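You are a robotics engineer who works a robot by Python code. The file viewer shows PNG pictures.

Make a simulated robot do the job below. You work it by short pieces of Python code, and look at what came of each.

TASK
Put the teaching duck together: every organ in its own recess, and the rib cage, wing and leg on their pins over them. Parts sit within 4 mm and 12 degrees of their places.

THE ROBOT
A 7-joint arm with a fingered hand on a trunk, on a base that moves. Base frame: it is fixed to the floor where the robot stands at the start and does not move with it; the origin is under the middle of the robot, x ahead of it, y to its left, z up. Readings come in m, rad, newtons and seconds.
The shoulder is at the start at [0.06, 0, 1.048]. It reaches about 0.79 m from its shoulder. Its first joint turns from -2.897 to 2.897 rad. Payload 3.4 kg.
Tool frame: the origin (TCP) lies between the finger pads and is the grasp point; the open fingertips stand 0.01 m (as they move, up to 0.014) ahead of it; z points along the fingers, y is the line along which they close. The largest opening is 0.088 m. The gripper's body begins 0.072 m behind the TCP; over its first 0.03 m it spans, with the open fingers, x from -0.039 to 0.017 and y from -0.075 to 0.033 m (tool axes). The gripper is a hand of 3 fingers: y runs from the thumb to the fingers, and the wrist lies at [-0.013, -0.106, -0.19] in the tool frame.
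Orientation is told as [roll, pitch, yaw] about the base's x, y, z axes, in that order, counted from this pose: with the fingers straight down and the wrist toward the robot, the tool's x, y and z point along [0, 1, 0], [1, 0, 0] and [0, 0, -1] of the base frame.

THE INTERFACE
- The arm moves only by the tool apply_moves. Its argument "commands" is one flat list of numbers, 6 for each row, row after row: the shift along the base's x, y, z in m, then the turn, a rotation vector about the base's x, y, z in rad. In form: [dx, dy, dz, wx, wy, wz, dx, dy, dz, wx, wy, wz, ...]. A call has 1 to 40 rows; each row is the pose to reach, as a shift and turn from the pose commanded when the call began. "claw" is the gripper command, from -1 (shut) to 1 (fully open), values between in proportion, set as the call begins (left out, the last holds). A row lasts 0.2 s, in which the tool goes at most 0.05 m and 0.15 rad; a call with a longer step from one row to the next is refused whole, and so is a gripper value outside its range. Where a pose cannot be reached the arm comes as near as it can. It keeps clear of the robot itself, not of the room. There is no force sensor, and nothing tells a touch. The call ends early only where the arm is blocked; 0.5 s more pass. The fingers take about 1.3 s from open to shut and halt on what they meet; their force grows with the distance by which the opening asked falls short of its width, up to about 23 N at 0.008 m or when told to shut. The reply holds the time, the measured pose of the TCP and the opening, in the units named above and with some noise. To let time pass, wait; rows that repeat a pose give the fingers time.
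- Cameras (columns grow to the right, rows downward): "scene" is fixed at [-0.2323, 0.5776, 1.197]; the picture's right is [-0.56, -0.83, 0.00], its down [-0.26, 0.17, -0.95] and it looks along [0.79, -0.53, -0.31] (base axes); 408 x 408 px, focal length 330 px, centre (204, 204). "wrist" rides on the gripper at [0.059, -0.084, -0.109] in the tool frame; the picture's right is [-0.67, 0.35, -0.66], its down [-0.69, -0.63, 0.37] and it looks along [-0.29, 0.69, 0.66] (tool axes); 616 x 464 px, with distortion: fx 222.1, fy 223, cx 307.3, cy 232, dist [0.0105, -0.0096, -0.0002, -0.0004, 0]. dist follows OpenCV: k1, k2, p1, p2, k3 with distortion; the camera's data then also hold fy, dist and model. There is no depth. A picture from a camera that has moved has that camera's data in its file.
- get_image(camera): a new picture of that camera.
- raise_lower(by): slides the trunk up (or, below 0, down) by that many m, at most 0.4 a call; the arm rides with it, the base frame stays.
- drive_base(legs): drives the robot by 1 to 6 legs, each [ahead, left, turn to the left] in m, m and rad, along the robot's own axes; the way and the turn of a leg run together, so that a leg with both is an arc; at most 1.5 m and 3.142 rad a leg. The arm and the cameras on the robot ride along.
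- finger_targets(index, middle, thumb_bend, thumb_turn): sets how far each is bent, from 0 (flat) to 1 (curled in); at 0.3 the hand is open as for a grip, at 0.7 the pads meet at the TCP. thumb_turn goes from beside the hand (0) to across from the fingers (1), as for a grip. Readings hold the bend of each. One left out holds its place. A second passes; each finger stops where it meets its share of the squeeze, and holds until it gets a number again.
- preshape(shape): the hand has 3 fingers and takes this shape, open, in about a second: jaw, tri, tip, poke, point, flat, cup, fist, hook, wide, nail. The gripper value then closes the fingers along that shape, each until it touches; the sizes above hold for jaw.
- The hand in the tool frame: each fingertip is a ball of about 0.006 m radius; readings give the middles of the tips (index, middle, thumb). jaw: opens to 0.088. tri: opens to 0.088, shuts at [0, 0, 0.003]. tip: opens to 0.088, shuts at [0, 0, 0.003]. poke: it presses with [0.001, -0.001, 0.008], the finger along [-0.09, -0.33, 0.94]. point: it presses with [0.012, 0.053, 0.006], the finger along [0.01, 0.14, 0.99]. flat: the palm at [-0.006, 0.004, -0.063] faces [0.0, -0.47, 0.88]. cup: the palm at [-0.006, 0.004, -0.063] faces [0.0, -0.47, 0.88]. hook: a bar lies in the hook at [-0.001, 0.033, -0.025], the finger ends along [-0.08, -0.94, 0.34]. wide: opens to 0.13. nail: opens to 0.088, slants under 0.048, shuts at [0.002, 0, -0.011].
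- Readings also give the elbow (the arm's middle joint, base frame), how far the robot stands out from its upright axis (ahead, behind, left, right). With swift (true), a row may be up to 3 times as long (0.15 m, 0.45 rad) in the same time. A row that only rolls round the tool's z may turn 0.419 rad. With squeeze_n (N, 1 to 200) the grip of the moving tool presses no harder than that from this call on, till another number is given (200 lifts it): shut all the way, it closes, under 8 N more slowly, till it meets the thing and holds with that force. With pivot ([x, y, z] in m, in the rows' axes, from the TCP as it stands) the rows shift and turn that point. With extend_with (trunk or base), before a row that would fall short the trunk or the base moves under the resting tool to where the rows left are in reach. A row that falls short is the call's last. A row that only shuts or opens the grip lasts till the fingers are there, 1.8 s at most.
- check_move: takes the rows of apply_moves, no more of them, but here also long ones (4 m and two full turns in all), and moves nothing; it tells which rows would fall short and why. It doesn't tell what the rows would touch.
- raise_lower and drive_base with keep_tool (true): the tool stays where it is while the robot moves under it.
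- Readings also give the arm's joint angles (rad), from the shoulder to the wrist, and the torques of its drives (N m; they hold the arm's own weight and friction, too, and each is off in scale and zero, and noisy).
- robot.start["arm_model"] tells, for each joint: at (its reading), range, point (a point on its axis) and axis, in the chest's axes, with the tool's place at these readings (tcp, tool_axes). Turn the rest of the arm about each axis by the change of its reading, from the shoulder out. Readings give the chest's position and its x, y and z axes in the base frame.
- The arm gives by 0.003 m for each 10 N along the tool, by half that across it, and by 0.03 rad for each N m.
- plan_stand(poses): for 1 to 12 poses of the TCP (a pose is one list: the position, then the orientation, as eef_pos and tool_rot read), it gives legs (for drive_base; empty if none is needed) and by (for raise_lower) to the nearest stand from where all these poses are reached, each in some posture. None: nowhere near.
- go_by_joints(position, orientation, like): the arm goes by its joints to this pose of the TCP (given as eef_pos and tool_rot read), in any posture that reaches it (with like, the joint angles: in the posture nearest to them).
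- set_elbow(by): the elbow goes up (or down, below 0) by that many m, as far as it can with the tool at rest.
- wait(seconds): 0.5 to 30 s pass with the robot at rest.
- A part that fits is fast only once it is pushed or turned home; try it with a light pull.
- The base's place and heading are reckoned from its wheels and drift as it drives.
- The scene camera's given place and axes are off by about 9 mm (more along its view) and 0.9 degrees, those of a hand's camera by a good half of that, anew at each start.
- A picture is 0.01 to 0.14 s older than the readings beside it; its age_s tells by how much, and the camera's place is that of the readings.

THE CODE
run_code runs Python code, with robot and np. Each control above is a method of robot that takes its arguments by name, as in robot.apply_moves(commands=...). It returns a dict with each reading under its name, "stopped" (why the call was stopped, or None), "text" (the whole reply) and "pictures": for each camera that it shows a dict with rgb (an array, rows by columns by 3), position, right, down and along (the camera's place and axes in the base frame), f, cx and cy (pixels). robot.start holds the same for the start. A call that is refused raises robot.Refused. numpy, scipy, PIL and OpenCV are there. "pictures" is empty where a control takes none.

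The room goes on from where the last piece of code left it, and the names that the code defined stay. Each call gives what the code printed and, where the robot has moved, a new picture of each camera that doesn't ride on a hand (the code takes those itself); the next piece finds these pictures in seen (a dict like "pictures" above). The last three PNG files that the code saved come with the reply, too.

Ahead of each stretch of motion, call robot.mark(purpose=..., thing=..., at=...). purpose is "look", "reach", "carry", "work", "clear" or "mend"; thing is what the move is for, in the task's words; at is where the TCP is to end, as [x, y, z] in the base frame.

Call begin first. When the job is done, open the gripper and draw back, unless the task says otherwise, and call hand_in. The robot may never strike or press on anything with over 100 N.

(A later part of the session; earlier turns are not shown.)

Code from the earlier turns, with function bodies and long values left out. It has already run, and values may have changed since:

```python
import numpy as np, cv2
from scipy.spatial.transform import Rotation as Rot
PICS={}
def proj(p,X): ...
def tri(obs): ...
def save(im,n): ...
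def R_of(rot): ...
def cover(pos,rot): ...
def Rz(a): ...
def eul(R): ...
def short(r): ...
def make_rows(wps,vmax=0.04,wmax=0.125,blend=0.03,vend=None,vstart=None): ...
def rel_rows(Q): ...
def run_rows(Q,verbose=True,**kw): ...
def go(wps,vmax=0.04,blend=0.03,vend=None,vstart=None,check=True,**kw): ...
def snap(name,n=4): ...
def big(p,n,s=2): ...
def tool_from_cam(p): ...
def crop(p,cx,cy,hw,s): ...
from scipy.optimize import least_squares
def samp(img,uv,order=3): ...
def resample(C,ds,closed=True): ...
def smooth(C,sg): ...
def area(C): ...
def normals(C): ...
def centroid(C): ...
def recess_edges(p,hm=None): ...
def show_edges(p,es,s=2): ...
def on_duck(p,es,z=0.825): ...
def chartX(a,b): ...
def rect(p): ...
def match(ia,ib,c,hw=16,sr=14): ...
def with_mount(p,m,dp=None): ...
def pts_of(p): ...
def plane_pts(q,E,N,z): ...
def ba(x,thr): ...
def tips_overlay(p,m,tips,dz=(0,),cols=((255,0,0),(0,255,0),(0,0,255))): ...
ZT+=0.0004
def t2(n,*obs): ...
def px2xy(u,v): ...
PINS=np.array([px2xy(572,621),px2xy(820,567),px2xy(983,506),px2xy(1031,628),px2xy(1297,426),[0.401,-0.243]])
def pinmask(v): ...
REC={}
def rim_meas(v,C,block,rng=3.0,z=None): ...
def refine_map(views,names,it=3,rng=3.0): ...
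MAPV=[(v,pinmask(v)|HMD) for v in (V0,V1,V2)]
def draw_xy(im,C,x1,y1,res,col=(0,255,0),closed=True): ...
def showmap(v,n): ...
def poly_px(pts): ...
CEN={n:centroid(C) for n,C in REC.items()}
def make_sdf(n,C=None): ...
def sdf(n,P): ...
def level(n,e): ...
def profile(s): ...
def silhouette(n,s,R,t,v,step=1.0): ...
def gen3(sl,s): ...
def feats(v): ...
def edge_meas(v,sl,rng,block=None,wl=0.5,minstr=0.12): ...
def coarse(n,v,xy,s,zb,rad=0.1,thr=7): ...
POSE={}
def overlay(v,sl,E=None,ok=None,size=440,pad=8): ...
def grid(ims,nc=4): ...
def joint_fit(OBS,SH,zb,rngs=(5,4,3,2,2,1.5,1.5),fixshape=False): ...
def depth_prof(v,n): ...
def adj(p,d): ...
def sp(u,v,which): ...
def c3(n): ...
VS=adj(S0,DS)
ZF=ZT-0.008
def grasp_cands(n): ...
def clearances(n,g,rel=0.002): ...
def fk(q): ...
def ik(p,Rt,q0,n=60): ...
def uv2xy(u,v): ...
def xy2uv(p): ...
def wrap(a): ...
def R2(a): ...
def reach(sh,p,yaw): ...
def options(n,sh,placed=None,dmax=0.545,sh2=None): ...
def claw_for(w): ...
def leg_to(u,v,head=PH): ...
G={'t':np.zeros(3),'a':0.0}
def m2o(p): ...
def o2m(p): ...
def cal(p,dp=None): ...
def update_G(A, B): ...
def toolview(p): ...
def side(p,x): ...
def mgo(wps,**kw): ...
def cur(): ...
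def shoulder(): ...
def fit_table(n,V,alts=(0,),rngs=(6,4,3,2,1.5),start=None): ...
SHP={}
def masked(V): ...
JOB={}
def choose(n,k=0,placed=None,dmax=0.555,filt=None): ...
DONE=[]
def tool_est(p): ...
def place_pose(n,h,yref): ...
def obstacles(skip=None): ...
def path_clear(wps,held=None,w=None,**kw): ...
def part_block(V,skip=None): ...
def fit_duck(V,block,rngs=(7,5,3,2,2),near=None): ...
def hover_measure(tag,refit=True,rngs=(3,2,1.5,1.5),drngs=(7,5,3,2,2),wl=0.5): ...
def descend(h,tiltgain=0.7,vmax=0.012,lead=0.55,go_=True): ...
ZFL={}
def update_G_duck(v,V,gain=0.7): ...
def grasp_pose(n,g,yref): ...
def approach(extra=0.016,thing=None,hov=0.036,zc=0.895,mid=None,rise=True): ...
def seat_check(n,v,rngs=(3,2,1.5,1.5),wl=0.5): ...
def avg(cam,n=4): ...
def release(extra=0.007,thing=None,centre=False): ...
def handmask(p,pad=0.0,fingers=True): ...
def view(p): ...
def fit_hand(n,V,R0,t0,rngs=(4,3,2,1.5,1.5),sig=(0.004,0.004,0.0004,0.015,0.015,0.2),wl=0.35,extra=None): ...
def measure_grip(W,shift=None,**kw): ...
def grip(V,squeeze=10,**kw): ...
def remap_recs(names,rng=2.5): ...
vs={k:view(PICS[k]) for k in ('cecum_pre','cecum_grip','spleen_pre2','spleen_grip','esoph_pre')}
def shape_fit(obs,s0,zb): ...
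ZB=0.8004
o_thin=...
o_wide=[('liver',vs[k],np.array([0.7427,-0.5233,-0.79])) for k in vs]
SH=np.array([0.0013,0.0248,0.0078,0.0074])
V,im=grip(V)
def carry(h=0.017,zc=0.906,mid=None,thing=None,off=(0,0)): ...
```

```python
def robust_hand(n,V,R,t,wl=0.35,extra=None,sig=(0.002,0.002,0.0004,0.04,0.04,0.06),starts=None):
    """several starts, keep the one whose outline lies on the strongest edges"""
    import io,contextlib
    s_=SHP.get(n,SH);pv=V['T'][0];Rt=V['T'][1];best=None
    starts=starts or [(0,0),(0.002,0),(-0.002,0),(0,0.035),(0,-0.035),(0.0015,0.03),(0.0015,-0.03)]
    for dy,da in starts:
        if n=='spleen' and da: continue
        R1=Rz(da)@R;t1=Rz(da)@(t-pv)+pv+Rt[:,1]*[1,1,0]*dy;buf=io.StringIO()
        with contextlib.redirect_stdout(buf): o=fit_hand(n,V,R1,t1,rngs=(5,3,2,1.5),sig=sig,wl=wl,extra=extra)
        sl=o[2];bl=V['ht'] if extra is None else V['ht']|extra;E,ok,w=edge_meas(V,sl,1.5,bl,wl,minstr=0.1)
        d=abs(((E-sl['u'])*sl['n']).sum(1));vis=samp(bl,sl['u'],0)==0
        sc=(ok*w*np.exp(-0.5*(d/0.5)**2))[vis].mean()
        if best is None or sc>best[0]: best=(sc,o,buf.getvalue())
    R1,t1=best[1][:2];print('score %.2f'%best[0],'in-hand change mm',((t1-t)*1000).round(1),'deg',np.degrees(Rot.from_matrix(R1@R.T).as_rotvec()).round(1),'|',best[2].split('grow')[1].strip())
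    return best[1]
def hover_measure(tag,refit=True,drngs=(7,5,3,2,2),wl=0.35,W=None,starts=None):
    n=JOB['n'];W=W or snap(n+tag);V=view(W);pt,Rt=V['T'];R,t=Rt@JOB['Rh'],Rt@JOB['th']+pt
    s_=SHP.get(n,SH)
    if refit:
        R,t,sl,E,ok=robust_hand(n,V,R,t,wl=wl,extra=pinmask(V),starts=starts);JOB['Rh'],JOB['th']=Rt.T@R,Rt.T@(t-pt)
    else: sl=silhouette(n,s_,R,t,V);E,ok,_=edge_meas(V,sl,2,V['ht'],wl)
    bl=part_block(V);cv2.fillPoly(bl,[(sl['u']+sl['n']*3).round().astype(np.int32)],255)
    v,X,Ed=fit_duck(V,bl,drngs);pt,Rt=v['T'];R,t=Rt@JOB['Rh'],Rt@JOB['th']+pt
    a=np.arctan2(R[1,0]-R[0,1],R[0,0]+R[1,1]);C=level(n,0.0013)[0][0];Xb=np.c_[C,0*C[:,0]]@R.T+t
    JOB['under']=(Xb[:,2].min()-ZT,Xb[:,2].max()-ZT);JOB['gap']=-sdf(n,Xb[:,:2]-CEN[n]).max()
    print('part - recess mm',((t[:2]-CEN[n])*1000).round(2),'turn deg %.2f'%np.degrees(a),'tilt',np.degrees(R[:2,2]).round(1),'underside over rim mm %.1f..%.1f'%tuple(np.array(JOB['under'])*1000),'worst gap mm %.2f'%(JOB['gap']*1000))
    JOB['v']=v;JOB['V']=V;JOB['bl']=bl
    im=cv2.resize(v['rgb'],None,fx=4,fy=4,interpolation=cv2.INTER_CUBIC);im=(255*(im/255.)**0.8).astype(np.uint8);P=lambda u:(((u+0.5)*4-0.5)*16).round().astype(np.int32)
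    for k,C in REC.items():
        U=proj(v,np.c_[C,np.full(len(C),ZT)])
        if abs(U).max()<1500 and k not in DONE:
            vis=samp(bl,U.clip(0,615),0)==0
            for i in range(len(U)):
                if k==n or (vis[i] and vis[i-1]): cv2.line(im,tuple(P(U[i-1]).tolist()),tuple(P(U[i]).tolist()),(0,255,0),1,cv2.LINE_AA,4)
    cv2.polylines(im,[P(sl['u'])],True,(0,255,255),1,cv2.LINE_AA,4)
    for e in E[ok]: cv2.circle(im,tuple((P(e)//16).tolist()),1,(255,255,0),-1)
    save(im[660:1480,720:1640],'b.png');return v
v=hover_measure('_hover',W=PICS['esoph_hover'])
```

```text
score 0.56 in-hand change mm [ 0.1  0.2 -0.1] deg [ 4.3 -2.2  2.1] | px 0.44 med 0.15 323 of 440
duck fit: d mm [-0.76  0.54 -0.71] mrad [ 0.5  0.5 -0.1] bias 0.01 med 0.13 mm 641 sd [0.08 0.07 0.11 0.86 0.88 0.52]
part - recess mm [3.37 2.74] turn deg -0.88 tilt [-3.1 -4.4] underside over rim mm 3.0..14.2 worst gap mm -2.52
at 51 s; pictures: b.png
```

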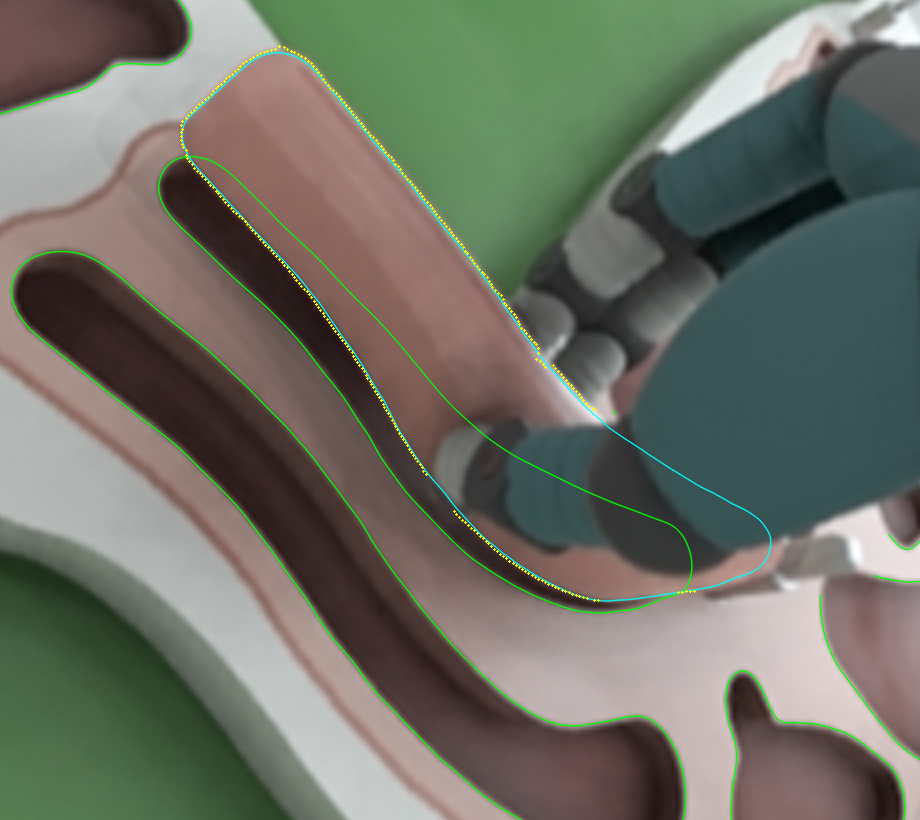

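```python
def scene_now(n=3):
    q={k:v for k,v in VS.items() if k not in('L','F')};q['rgb']=avg('scene',n)['rgb'];return q
Sv=scene_now();pt,Rt=JOB['v']['T'];R,t=Rt@JOB['Rh'],Rt@JOB['th']+pt
sl=silhouette('esoph',SH,R,t,Sv);sl0=silhouette('esoph',SH,np.eye(3),t,Sv)
a=overlay(Sv,sl,size=700);b=overlay(Sv,sl0,size=700);c=(sl['u'].min(0)+sl['u'].max(0))/2;hw=np.ptp(sl['u'],axis=0).max()/2+8
save(np.vstack([a[150:550],b[150:550],crop(Sv,c[0],c[1],hw,700/(2*hw)+1e-6)[150:550,:700]]),'a.png')
```

```text
at 51 s; pictures: a.png
```

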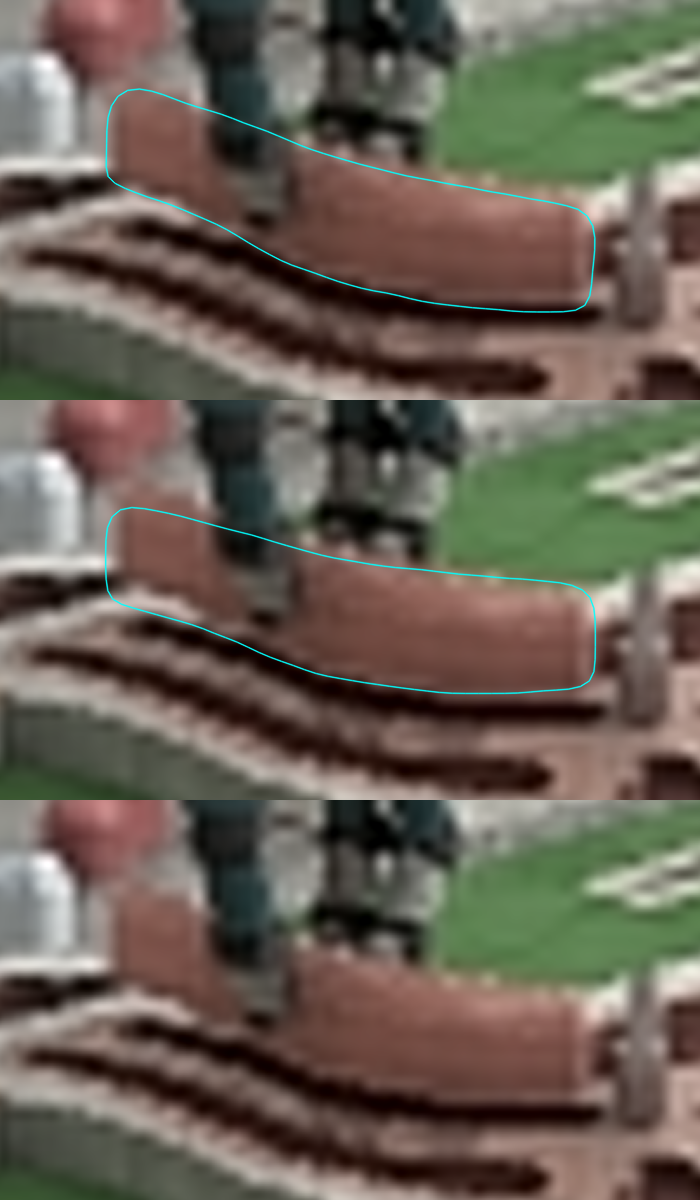

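```python
def scene_block(Sv,V):
    pt,Rt=V['T'];T=np.array(V['rd']['fingertips']);m=np.zeros((408,408),np.uint8)
    rs=np.random.RandomState(0).randn(60,3);rs/=np.linalg.norm(rs,axis=1,keepdims=True)
    for t,b in zip(T,([0.008,0.036,-0.05],[-0.013,0.036,-0.05],[0,-0.028,-0.045])):
        X=np.vstack([t+0.009*rs,np.array(b)+0.013*rs])@Rt.T+pt;cv2.fillPoly(m,[cv2.convexHull(proj(Sv,X).round().astype(np.int32))],255)
    a=np.linspace(0,2*np.pi,12)
    for P in PINS:
        X=np.vstack([np.c_[P[0]+0.008*np.cos(a),P[1]+0.008*np.sin(a),np.full(12,z)] for z in(ZT,0.873)]);cv2.fillPoly(m,[cv2.convexHull(proj(Sv,X).round().astype(np.int32))],255)
    return m
def fit_two(n,V,Sv,R0,t0,wl=0.35,sig=(0.002,0.002,0.0006,0.04,0.04,0.06),ws=1.0):
    s_=SHP.get(n,SH);pv=V['T'][0];z=np.zeros(9);sig=np.array(sig);bl=V['ht']|pinmask(V);bs=scene_block(Sv,V)
    def RT(d): Rd=Rot.from_rotvec(d[3:6]).as_matrix();return Rd@R0,Rd@(t0-pv)+pv+d[:3]
    for rng in (3,2,2,1.5,1.5):
        sl=silhouette(n,s_,*RT(z),V);E,ok,w=edge_meas(V,sl,rng,bl,wl);X=gen3(sl,s_)
        fg=samp(V['hm'],sl['u'],0)>0;E2,ok2,w2=edge_meas(V,sl,min(rng,2.5),bl,0.1);E[fg]=E2[fg];ok[fg]=ok2[fg];w[fg]=0.6*w2[fg]
        s2=silhouette(n,s_,*RT(z),Sv);s2['u']=s2['u']+z[7:9];Es,oks,w_s=edge_meas(Sv,s2,2,bs,0.6);Xs=gen3(s2,s_)
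        def f(z):
            R,t=RT(z);r=((((proj(V,X@R.T+t)-E)*sl['n']).sum(1)+z[6])*w)[ok]/0.5;r=np.sign(r)*np.sqrt(np.log1p(r*r))*0.3
            r2=(((proj(Sv,Xs@R.T+t)+z[7:9]-Es)*s2['n']).sum(1)*w_s)[oks]/0.4;r2=np.sign(r2)*np.sqrt(np.log1p(r2*r2))*0.6*ws
            return np.r_[r,r2,z[:6]/sig,(z[6]-0.15)/0.2,z[7:9]/0.6]
        z=least_squares(f,z,x_scale=[0.001]*3+[0.02]*3+[0.3]*3).x
    R,t=RT(z);print('two views: d mm',(z[:3]*1000).round(1),'deg',np.degrees(z[3:6]).round(1),'px',z[6:].round(2),ok.sum(),oks.sum())
    s2=silhouette(n,s_,R,t,Sv);s2['u']=s2['u']+z[7:9]
    return R,t,np.hstack([overlay(V,silhouette(n,s_,R,t,V),E,ok,650),overlay(Sv,s2,Es,oks,650)])
def two_view(wl=0.35):
    V=JOB['V'];pt,Rt=V['T'];R,t,im=fit_two(JOB['n'],V,scene_now(),Rt@JOB['Rh'],Rt@JOB['th']+pt,wl);JOB['Rh'],JOB['th']=Rt.T@R,Rt.T@(t-pt);save(im,'a.png')
two_view()
v=hover_measure('_hover',W=PICS['esoph_hover'],refit=False)
MAPV.append((JOB['v'],JOB['bl']));remap_recs(['trachea','tongue','brain','heart'],rng=3.5)
```

```text
two views: d mm [ 0.3 -0.   0.1] deg [ 0.4  1.  -0.6] px [0.39 0.06 0.22] 323 75
duck fit: d mm [-0.76  0.54 -0.71] mrad [ 0.5  0.5 -0.1] bias 0.01 med 0.13 mm 639 sd [0.08 0.07 0.11 0.86 0.88 0.51]
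part - recess mm [3.27 2.87] turn deg -1.57 tilt [-2.1 -4.8] underside over rim mm 3.8..13.2 worst gap mm -2.50
trachea map change mm -0.20..0.30; tongue map change mm -0.66..0.40; brain map change mm -0.35..0.25; heart map change mm -0.25..0.41;
at 51 s; pictures: a.png, b.png
```

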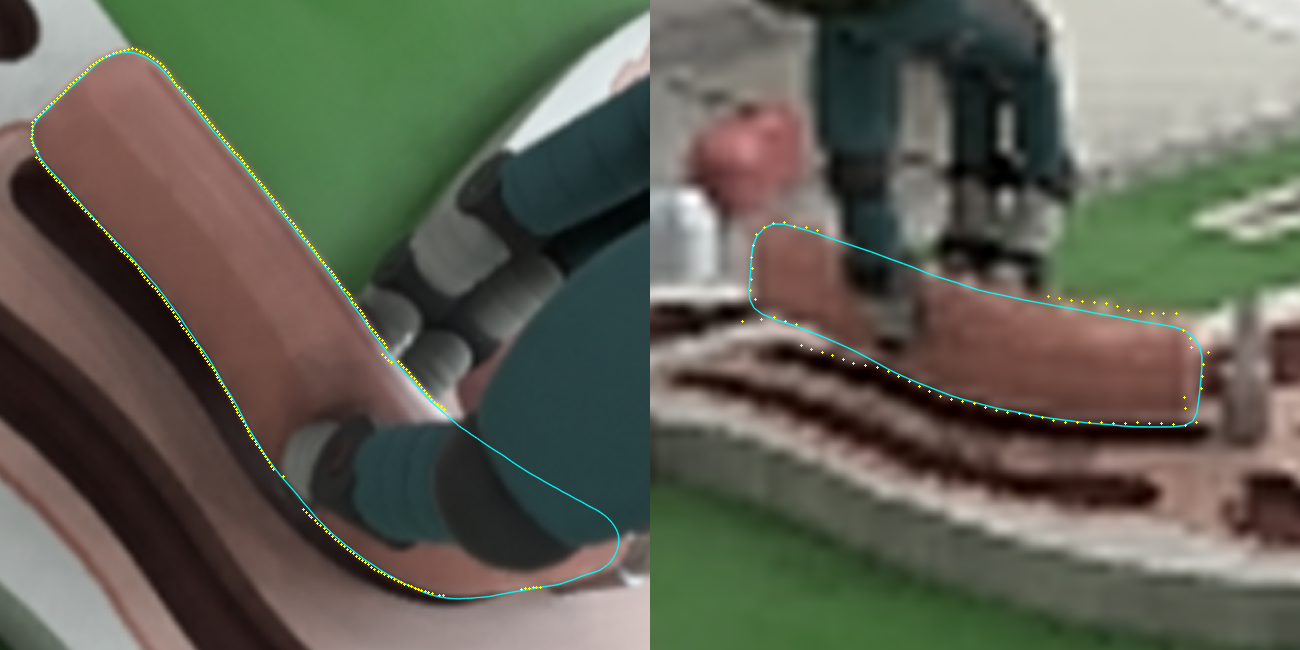

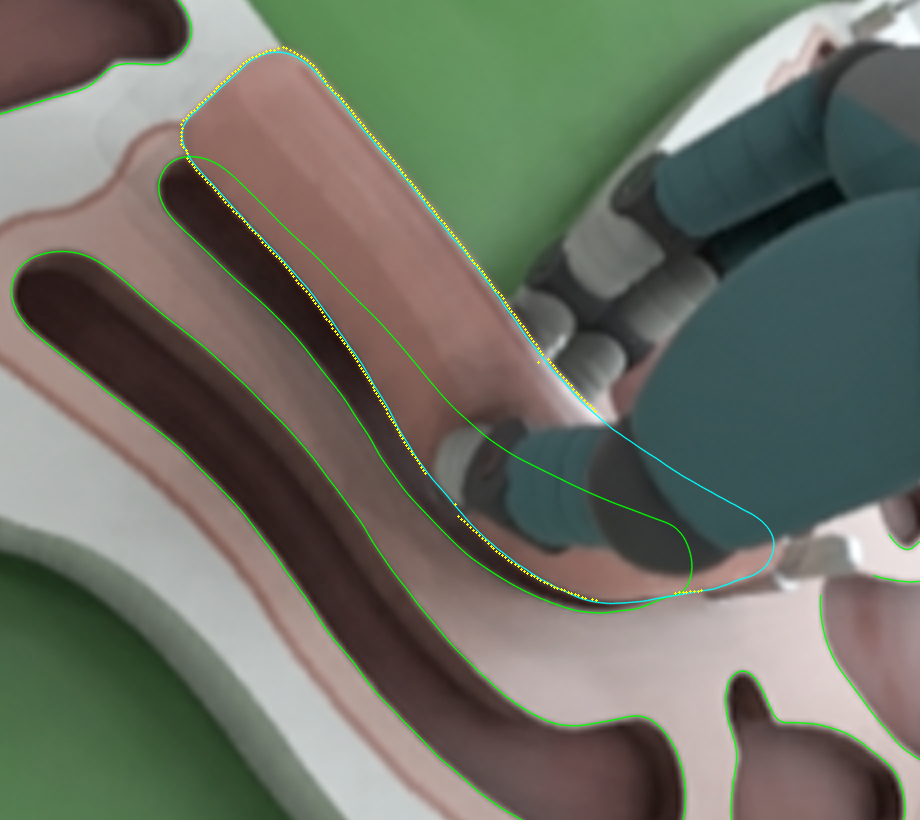

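```python
r=descend(0.0098,tiltgain=0.8,lead=0.3);print(r['fingertips'])
v=hover_measure('_low',drngs=(4,3,2,2));two_view();v=hover_measure('_low',W=PICS['esoph_low'],refit=False,drngs=(4,3,2,2))
```

```text
shift mm [-2.9  -1.57 -6.4 ] turn deg [-3.86  1.61  1.57]
2 rows t=51.6 pos=[0.6014, 0.0116, 0.854] rot=[-0.048, -0.05, -1.251] w=0.0149 stopped=None q=[-1.253, 1.548, -1.524, 1.114, 0.833, 1.559, 1.532] err [0.715  0.1055 0.6575]
[[0.0061, 0.0129, 0.0034], [-0.0085, 0.012, 0.0033], [0.0015, -0.0135, 0.002]]
score 0.61 in-hand change mm [-0.   0.2 -0.1] deg [ 0.8 -0.9  1.2] | px 0.37 med 0.14 320 of 439
duck fit: d mm [-0.31 -0.11  0.47] mrad [ 1.   0.1 -0.1] bias -0.00 med 0.07 mm 639 sd [0.07 0.07 0.09 0.76 0.78 0.49]
part - recess mm [ 0.3  -0.85] turn deg 0.74 tilt [-1.2 -2. ] underside over rim mm 0.4..5.2 worst gap mm -0.33
two views: d mm [ 0.2 -0.1 -0.1] deg [ 0.1  0.5 -0.4] px [ 0.34 -0.01  0.82] 321 68
duck fit: d mm [-0.31 -0.11  0.47] mrad [ 1.   0.1 -0.1] bias -0.00 med 0.07 mm 641 sd [0.07 0.07 0.09 0.76 0.78 0.49]
part - recess mm [ 0.27 -0.88] turn deg 0.35 tilt [-0.7 -2. ] underside over rim mm 0.8..4.6 worst gap mm 0.06
at 52 s; pictures: scene, a.png, b.png
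```

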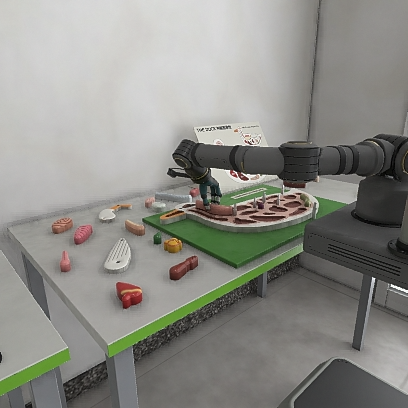

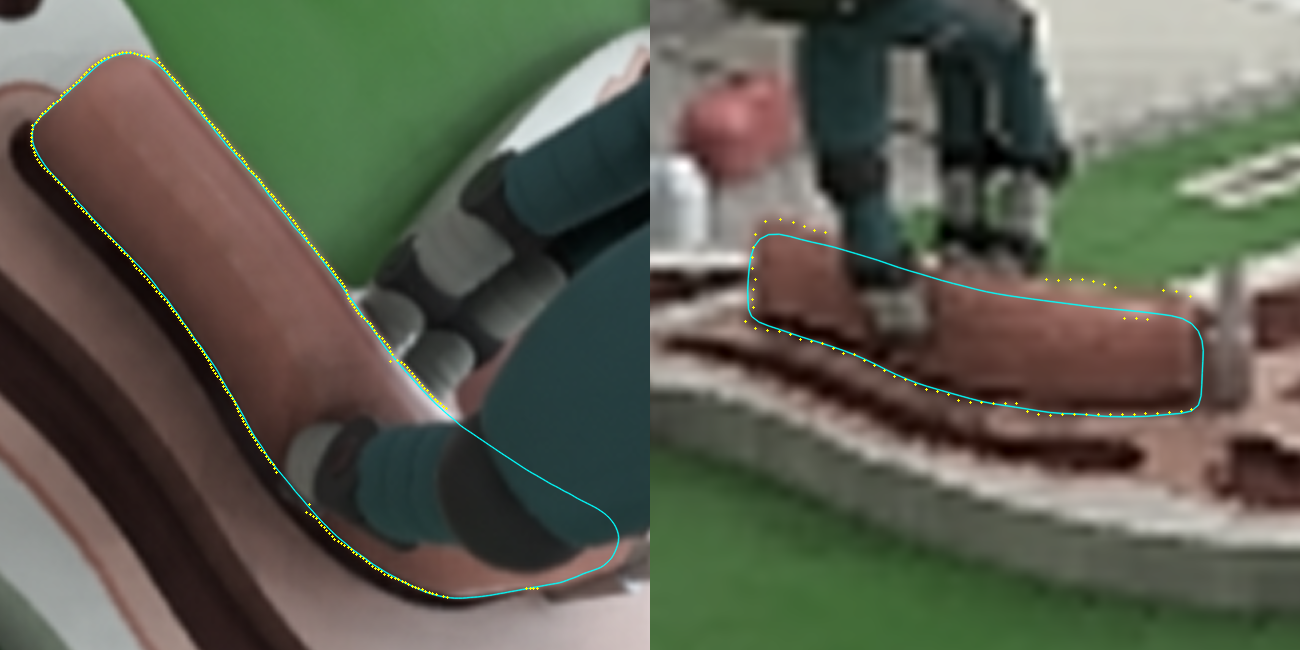

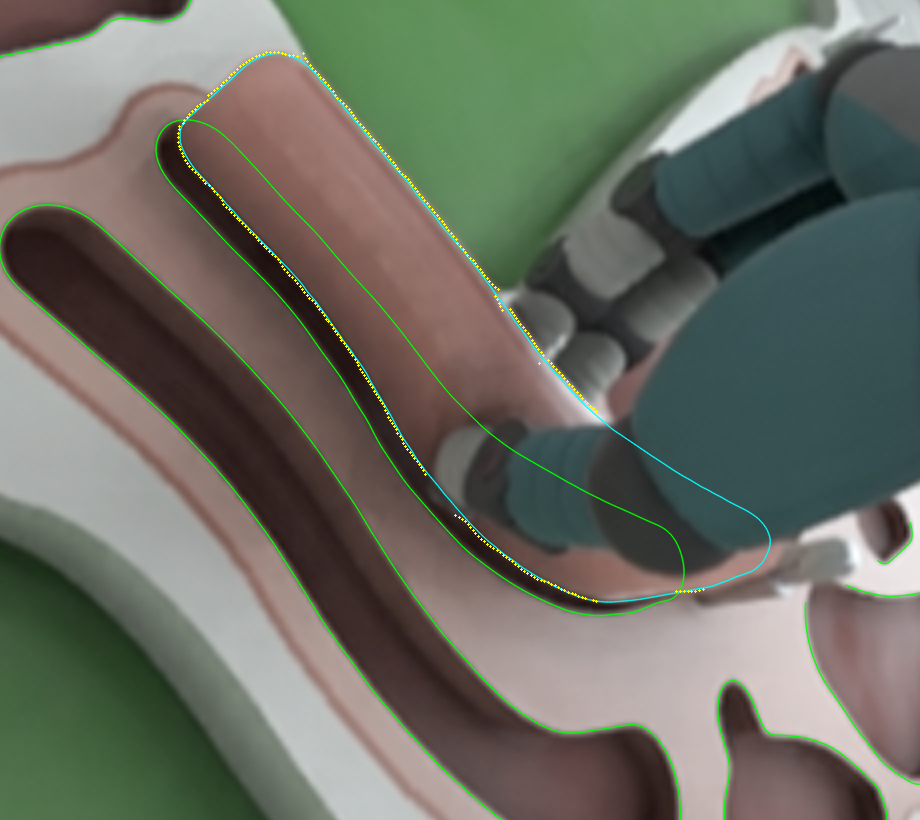

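```python
def nudge(dp,lead=0.2,turn=0.0,vmax=0.008):
    p0,e0=cur();dp=np.array(dp);e1=e0+[0,0,turn]
    return mgo([(p0+dp*[1,1,lead],e1),(p0+dp,e1)],vmax=vmax,blend=0.002,vend=0.003,vstart=0.003)
r=nudge([-0.0003,0.0008,-0.0098],lead=0.12);print(r['fingertips'])
v=hover_measure('_seat',refit=False,drngs=(3,2,2));big(v,'a.png')
```

```text
2 rows t=52.4 pos=[0.6016, 0.0125, 0.844] rot=[-0.048, -0.05, -1.251] w=0.0149 stopped=None q=[-1.251, 1.562, -1.51, 1.11, 0.838, 1.545, 1.545] err [1.2121 0.2044 0.4575]
[[0.0061, 0.0129, 0.0034], [-0.0085, 0.012, 0.0033], [0.0015, -0.0135, 0.002]]
duck fit: d mm [-0.02 -0.5  -0.47] mrad [0.8 0.3 0.7] bias -0.00 med 0.07 mm 588 sd [0.06 0.07 0.09 0.78 0.76 0.5 ]
part - recess mm [ 0.23 -0.38] turn deg 0.35 tilt [-0.8 -2. ] underside over rim mm -8.9..-5.0 worst gap mm 0.53
at 52 s; pictures: scene, b.png, a.png
```

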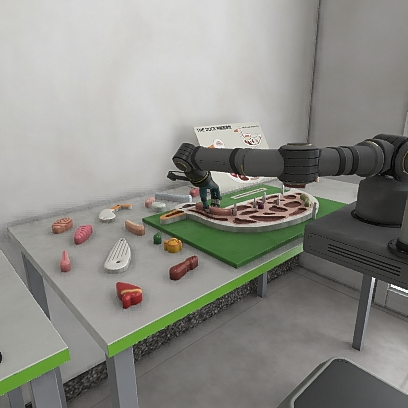

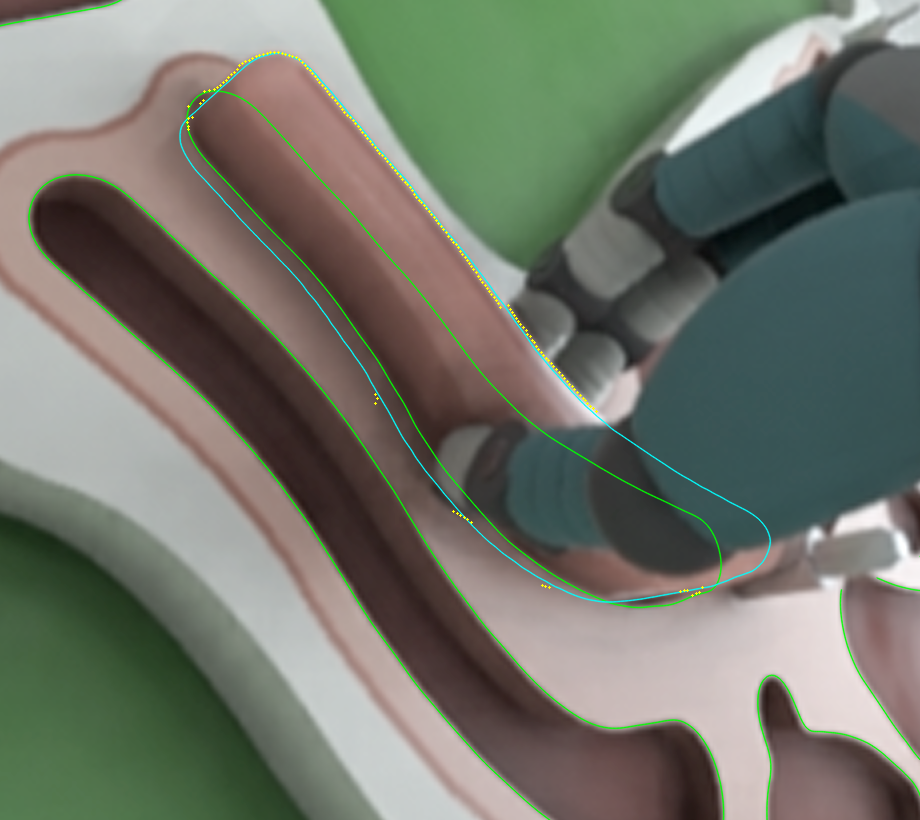

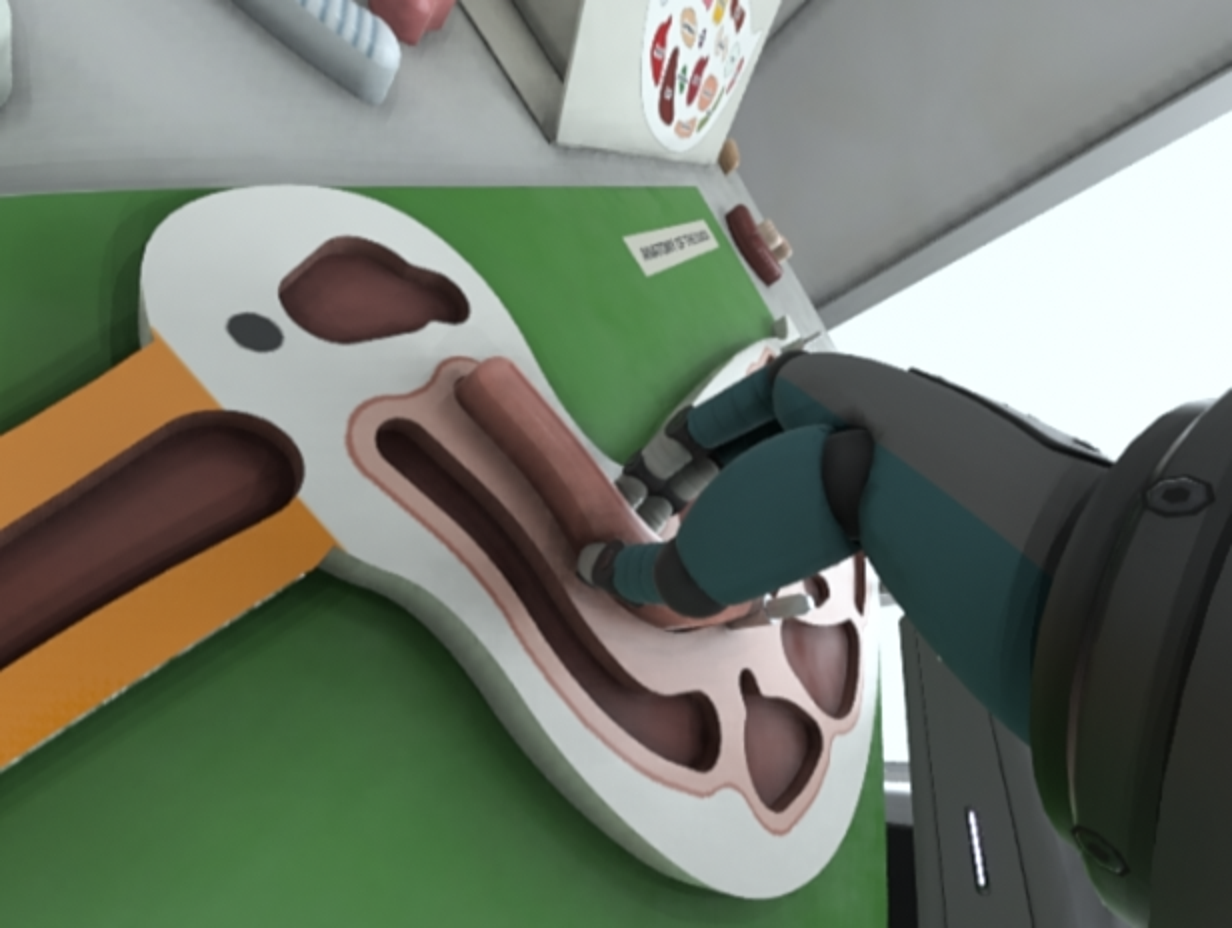

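```python
MAPV.append((JOB['v'],JOB['bl']));update_G_duck(JOB['v'],JOB['V'],0.5)
release(extra=0.012,thing='gullet')
W=snap('esoph_rel');V=view(W);v,_,_=fit_duck(V,part_block(V),(3,2,2));im1=seat_check('esoph',v)
POSE['liver']=np.array([0.7430,-0.5233,-0.789])
choose('liver',placed=DONE)
r=approach(extra=0.018);print(r['elbow'])
W=snap('liver_pre');V=view(W);res=fit_table('liver',V)
big(masked(V),'a.png');save(np.hstack([overlay(V,*res[2:],600),im1]),'b.png')
```

```text
G [ 0.003  -0.0018  0.0005] -0.0039
t=53.8 pos=[0.6015, 0.0125, 0.8444] rot=[-0.048, -0.05, -1.251] w=0.0289 stopped=None q=[-1.251, 1.56, -1.51, 1.11, 0.838, 1.545, 1.545]
[[0.0043, 0.0202, 0.0026], [-0.0093, 0.0215, 0.0027], [0.0002, -0.0218, 0.0032]]
duck fit: d mm [ 0.02 -0.3  -0.37] mrad [0.9 0.3 0.5] bias 0.00 med 0.06 mm 586 sd [0.06 0.07 0.09 0.76 0.76 0.5 ]
esoph seat: mm [-0.2  0.8  0.9] deg [-0.6 -0.9 -0.8] 140
liver al 5.65 s 0.000 w 0.044 cost 0.5 dif 0.0005 yaws -1.42 -0.63 wrist 0.55 0.27 clear 0.0652 [-0.09 -0.02 -0.06] {'gall': -0.0008, 'pin': 0.0652}
clearances mm {'esoph': 1.2}
16 rows t=58.5 pos=[0.7438, -0.5244, 0.8556] rot=[0.0, 0.003, -1.415] w=0.0621 stopped=None q=[0.002, 1.489, -1.415, 0.848, 0.934, 1.047, 0.86] err [ 0.5113 -0.6702  0.7158]
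[0.4536, -0.2443, 1.0591]
liver fit [(np.float64(0.24), [0.744, -0.5246, -0.7993])] moved mm [  1.   -1.3 -10.3]
at 58 s; pictures: scene, a.png, b.png
```

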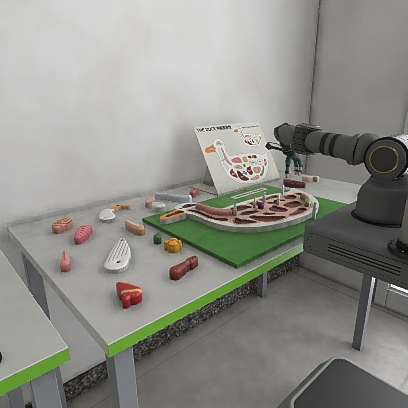

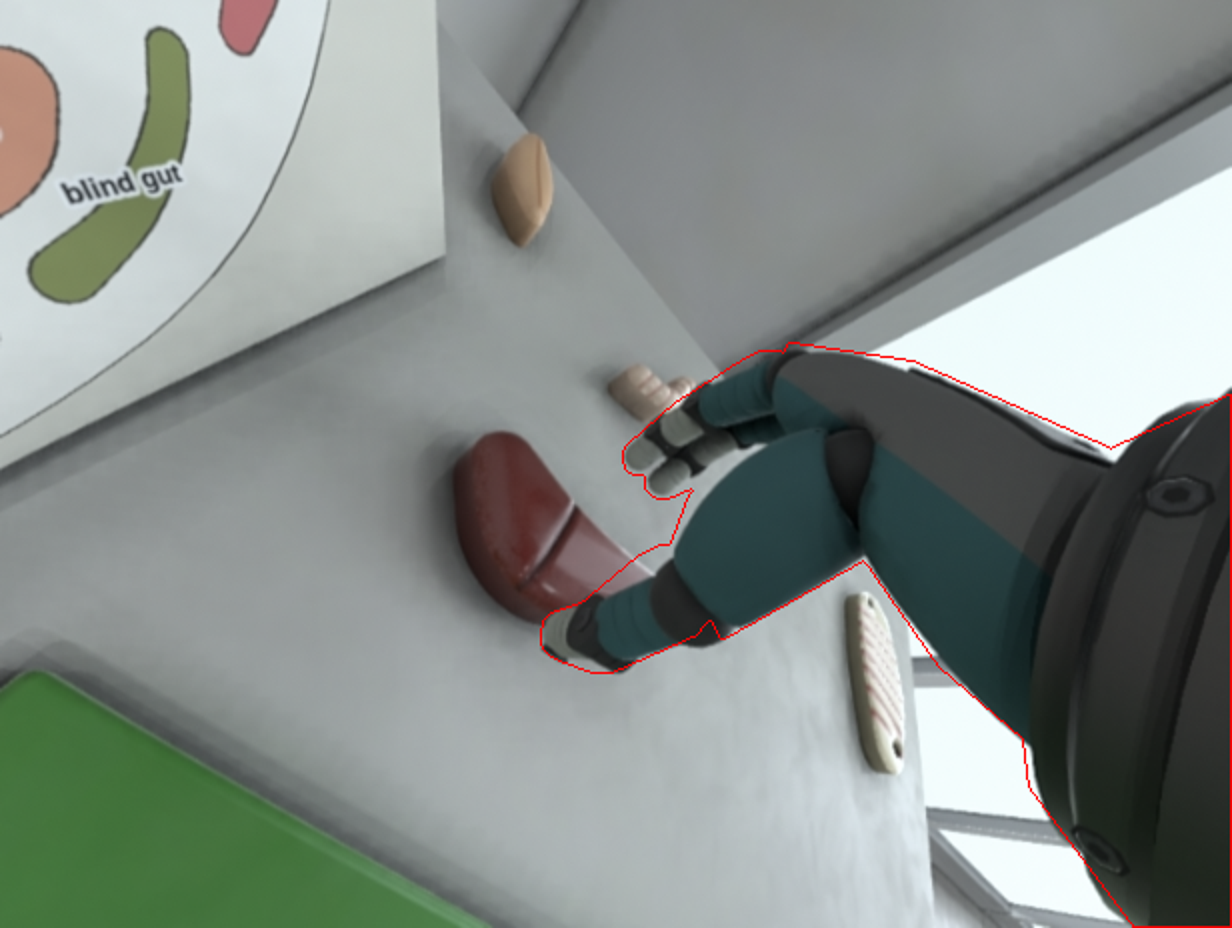

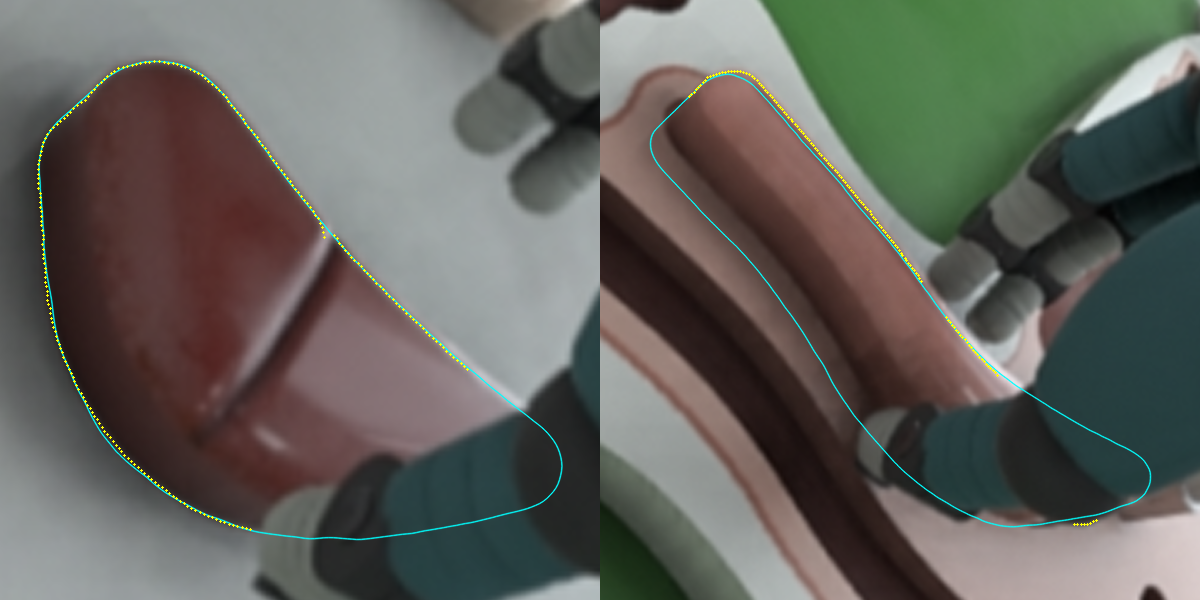

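```python
V,im=grip(V);save(im,'c.png')
r=carry()
v=hover_measure('_hover');big(v,'a.png')
```

```text
3 rows t=59.8 pos=[0.7446, -0.5248, 0.8176] rot=[-0.001, 0.002, -1.434] w=0.0621 stopped=None q=[0.033, 1.557, -1.391, 0.789, 0.927, 1.016, 0.934] err [ 0.568   0.0701 -0.7309]
t=61.4 pos=[0.7446, -0.5247, 0.8178] rot=[-0.001, 0.002, -1.434] w=0.038 stopped=None q=[0.033, 1.557, -1.391, 0.791, 0.927, 1.016, 0.932] [[0.0051, 0.024, 0.0045], [-0.0087, 0.0241, 0.004], [0.0003, -0.0302, 0.0031]] expected w 0.0440
in hand: d mm [-1.26 -0.01 -0.12] deg [-0.05  0.31  1.38] grow px 0.12 med 0.20 229 of 387
part origin in tool mm [-1.5  2.  17.8]
clearances mm {'pins': 11.2}
19 rows t=66.8 pos=[0.4573, -0.0927, 0.859] rot=[0.001, 0.001, -0.66] w=0.038 stopped=None q=[-1.068, 0.178, -0.332, 2.405, -0.909, 0.778, 2.276] err [-0.2505  0.1005 -1.1526]
[[0.0054, 0.0235, 0.0035], [-0.0086, 0.023, 0.0022], [0.0003, -0.0302, 0.0031]] elbow [0.2296, -0.1821, 1.2928]
score 0.52 in-hand change mm [-0.6  0.9  0. ] deg [ 0.5 -0.9  1.2] | px 0.28 med 0.31 225 of 388
duck fit: d mm [0.71 0.62 0.11] mrad [ 0.6  0.2 -1.6] bias 0.00 med 0.07 mm 518 sd [0.1  0.1  0.17 0.88 1.11 0.66]
part - recess mm [-0.12  1.58] turn deg 1.07 tilt [-0.8 -0.3] underside over rim mm 8.4..9.8 worst gap mm -0.89
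at 67 s; pictures: scene, c.png, b.png, a.png
```

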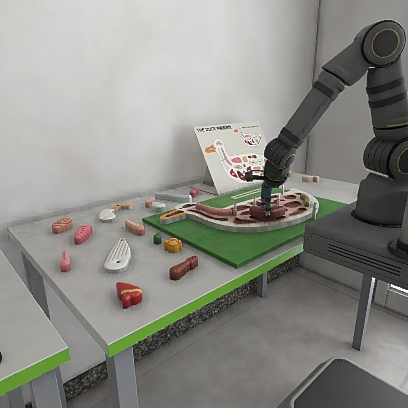

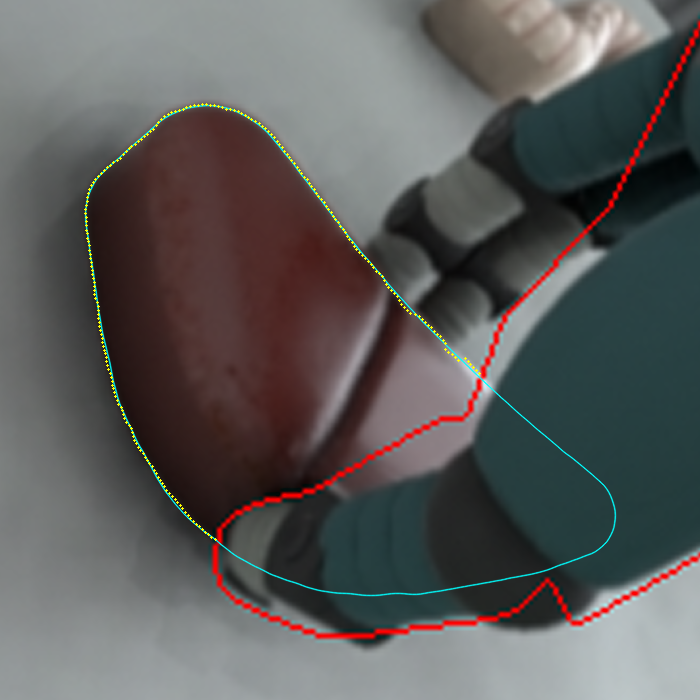

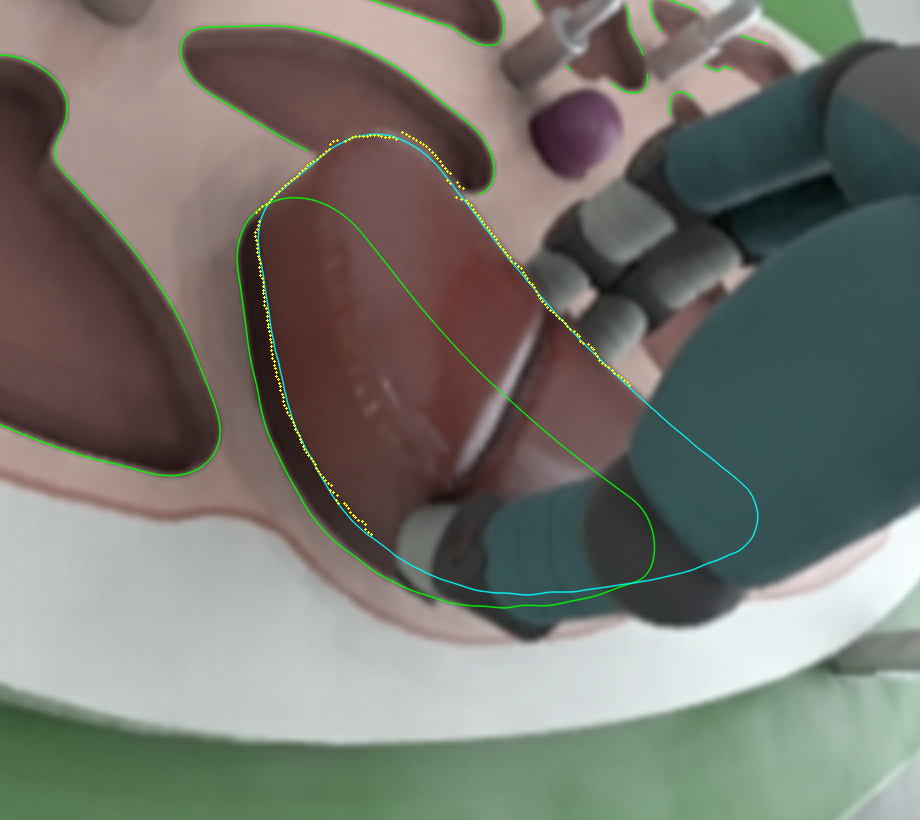

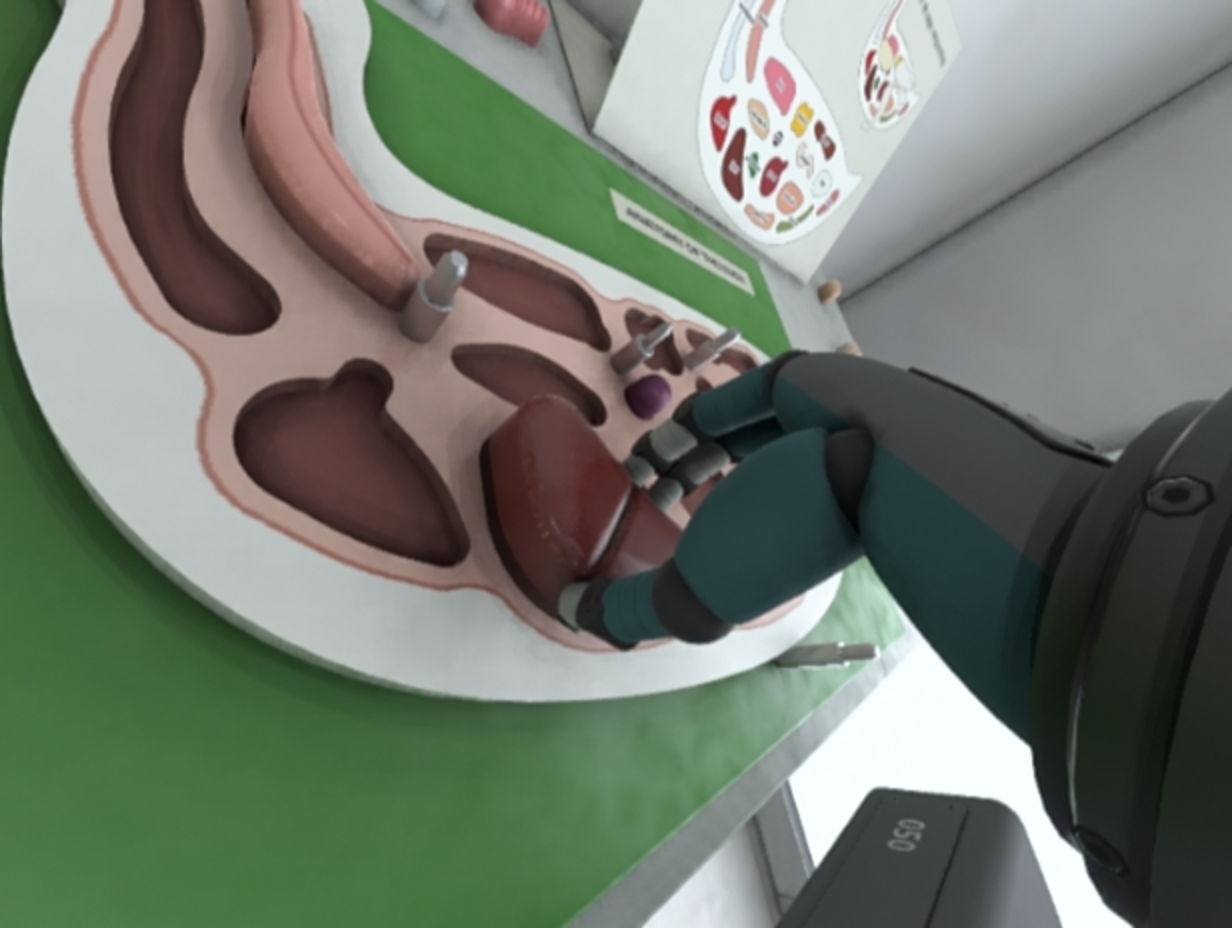

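```python
def cmp_grip(n,tag='_hover',box=(225,185,355,315),s=6,gam=0.55):
    ims=[];q=toolview(PICS[n+tag]);sl=silhouette(n,SHP.get(n,SH),JOB['Rh'],JOB['th'],q)
    for k in (n+'_grip',n+tag):
        p=PICS[k];im=cv2.resize(p['rgb'][box[1]:box[3],box[0]:box[2]],None,fx=s,fy=s,interpolation=cv2.INTER_CUBIC);im=(255*np.clip(im/200.,0,1)**gam).astype(np.uint8)
        for u in sl['u'][::3]: cv2.circle(im,tuple((((u-box[:2])+0.5)*s-0.5).round().astype(int).tolist()),1,(0,255,255),-1)
        ims.append(im)
    save(np.hstack(ims),'c.png')
cmp_grip('liver')
```

```text
at 67 s; pictures: c.png
```

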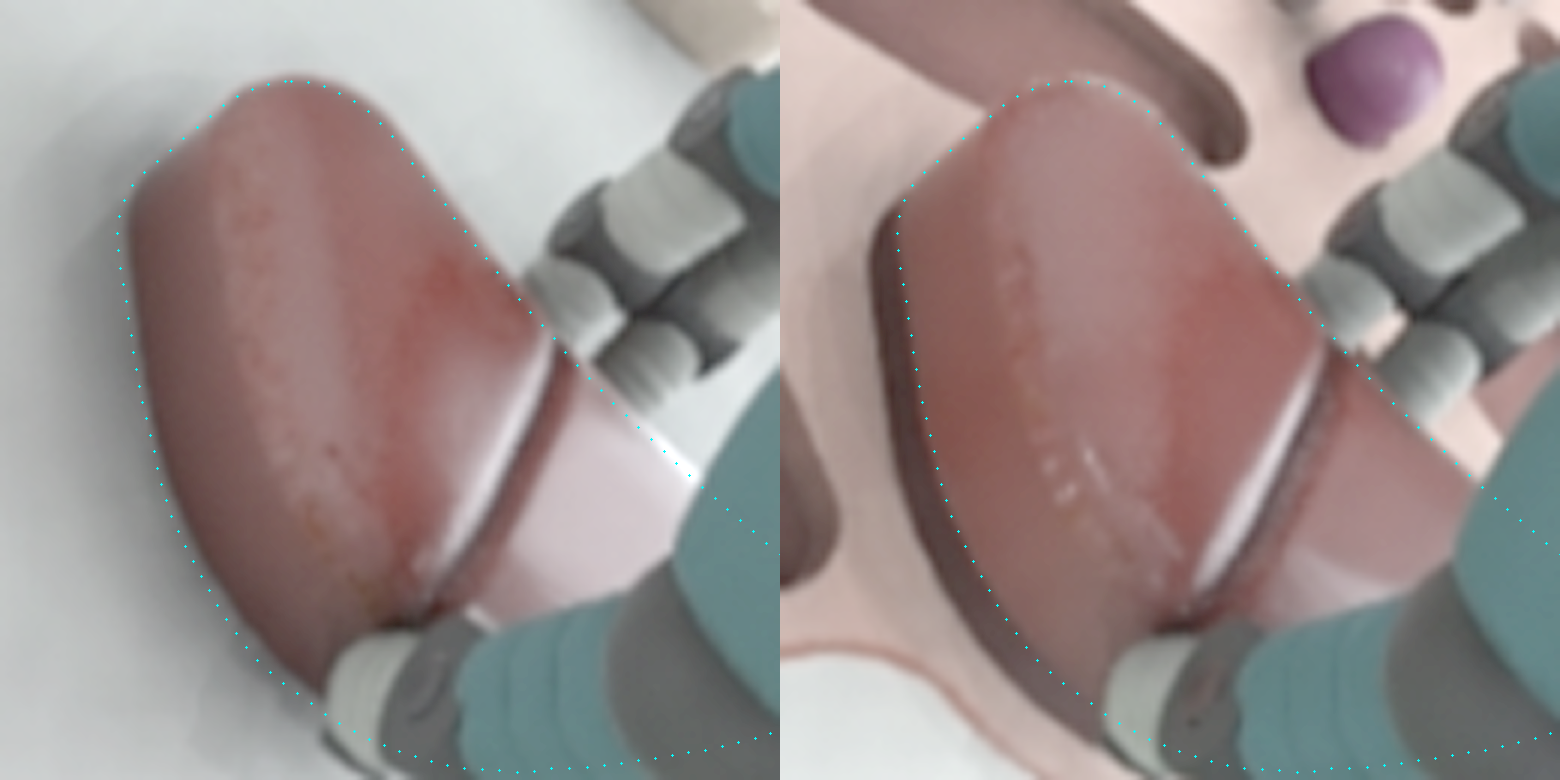

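```python
MAPV.append((JOB['v'],JOB['bl']));update_G_duck(JOB['v'],JOB['V'],0.5)
def descend(h,tiltgain=0.7,vmax=0.0065,go_=True):
    """bring the held part over its place with its lowest point h over the floor; the sideways part is done first"""
    n=JOB['n'];v=JOB['v'];pt,Rt=v['T'];R,t=Rt@JOB['Rh'],Rt@JOB['th']+pt
    rv=Rot.from_matrix(R.T).as_rotvec();rv[:2]*=tiltgain
    Rd=Rot.from_rotvec(rv).as_matrix();R2_=Rd@R;C=level(n,0.0013)[0][0];low=(np.c_[C,0*C[:,0]]@R2_.T)[:,2].min()
    t2=np.r_[CEN[n],ZFL.get(n,ZF)+h-low];pt2=t2-Rd@Rt@JOB['th'];dp=pt2-pt
    p0,e0=cur();e1=eul(Rd@R_of(e0));e1[2]=e0[2]+wrap(e1[2]-e0[2]);print('shift mm',(dp*1000).round(2),'turn deg',np.degrees(rv).round(2))
    N=max(2,int(np.ceil(abs(dp[2])/vmax))+1);fz=np.r_[0.12,np.linspace(0.12,1,N)[1:]]
    Q=np.array([np.r_[m2o(p0+dp*[1,1,f]),e1+[0,0,G['a']]] for f in fz])
    r=run_rows(Q);print(r['fingertips']);return r
r=descend(0.0005)
v=hover_measure('_seat',refit=False,drngs=(3,2,2))
```

```text
G [ 0.0025 -0.0024  0.0005] -0.0031
shift mm [  0.32  -1.51 -16.35] turn deg [-0.21  0.54 -1.07]
4 rows t=68.0 pos=[0.4566, -0.0945, 0.8445] rot=[-0.008, 0.007, -0.679] w=0.038 stopped=None q=[-1.059, 0.243, -0.332, 2.395, -0.908, 0.74, 2.306] err [-1.2636 -0.1876  0.7024]
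[[0.0054, 0.0235, 0.0035], [-0.0086, 0.023, 0.0022], [0.0003, -0.0302, 0.0031]]
duck fit: d mm [0.4  0.43 0.21] mrad [1.1 0.7 0.4] bias -0.00 med 0.07 mm 470 sd [0.1  0.09 0.16 0.84 1.12 0.74]
part - recess mm [ 0.21 -0.11] turn deg 0.04 tilt [-0.2 -0.1] underside over rim mm -6.7..-6.4 worst gap mm 1.02
at 68 s; pictures: scene, b.png
```

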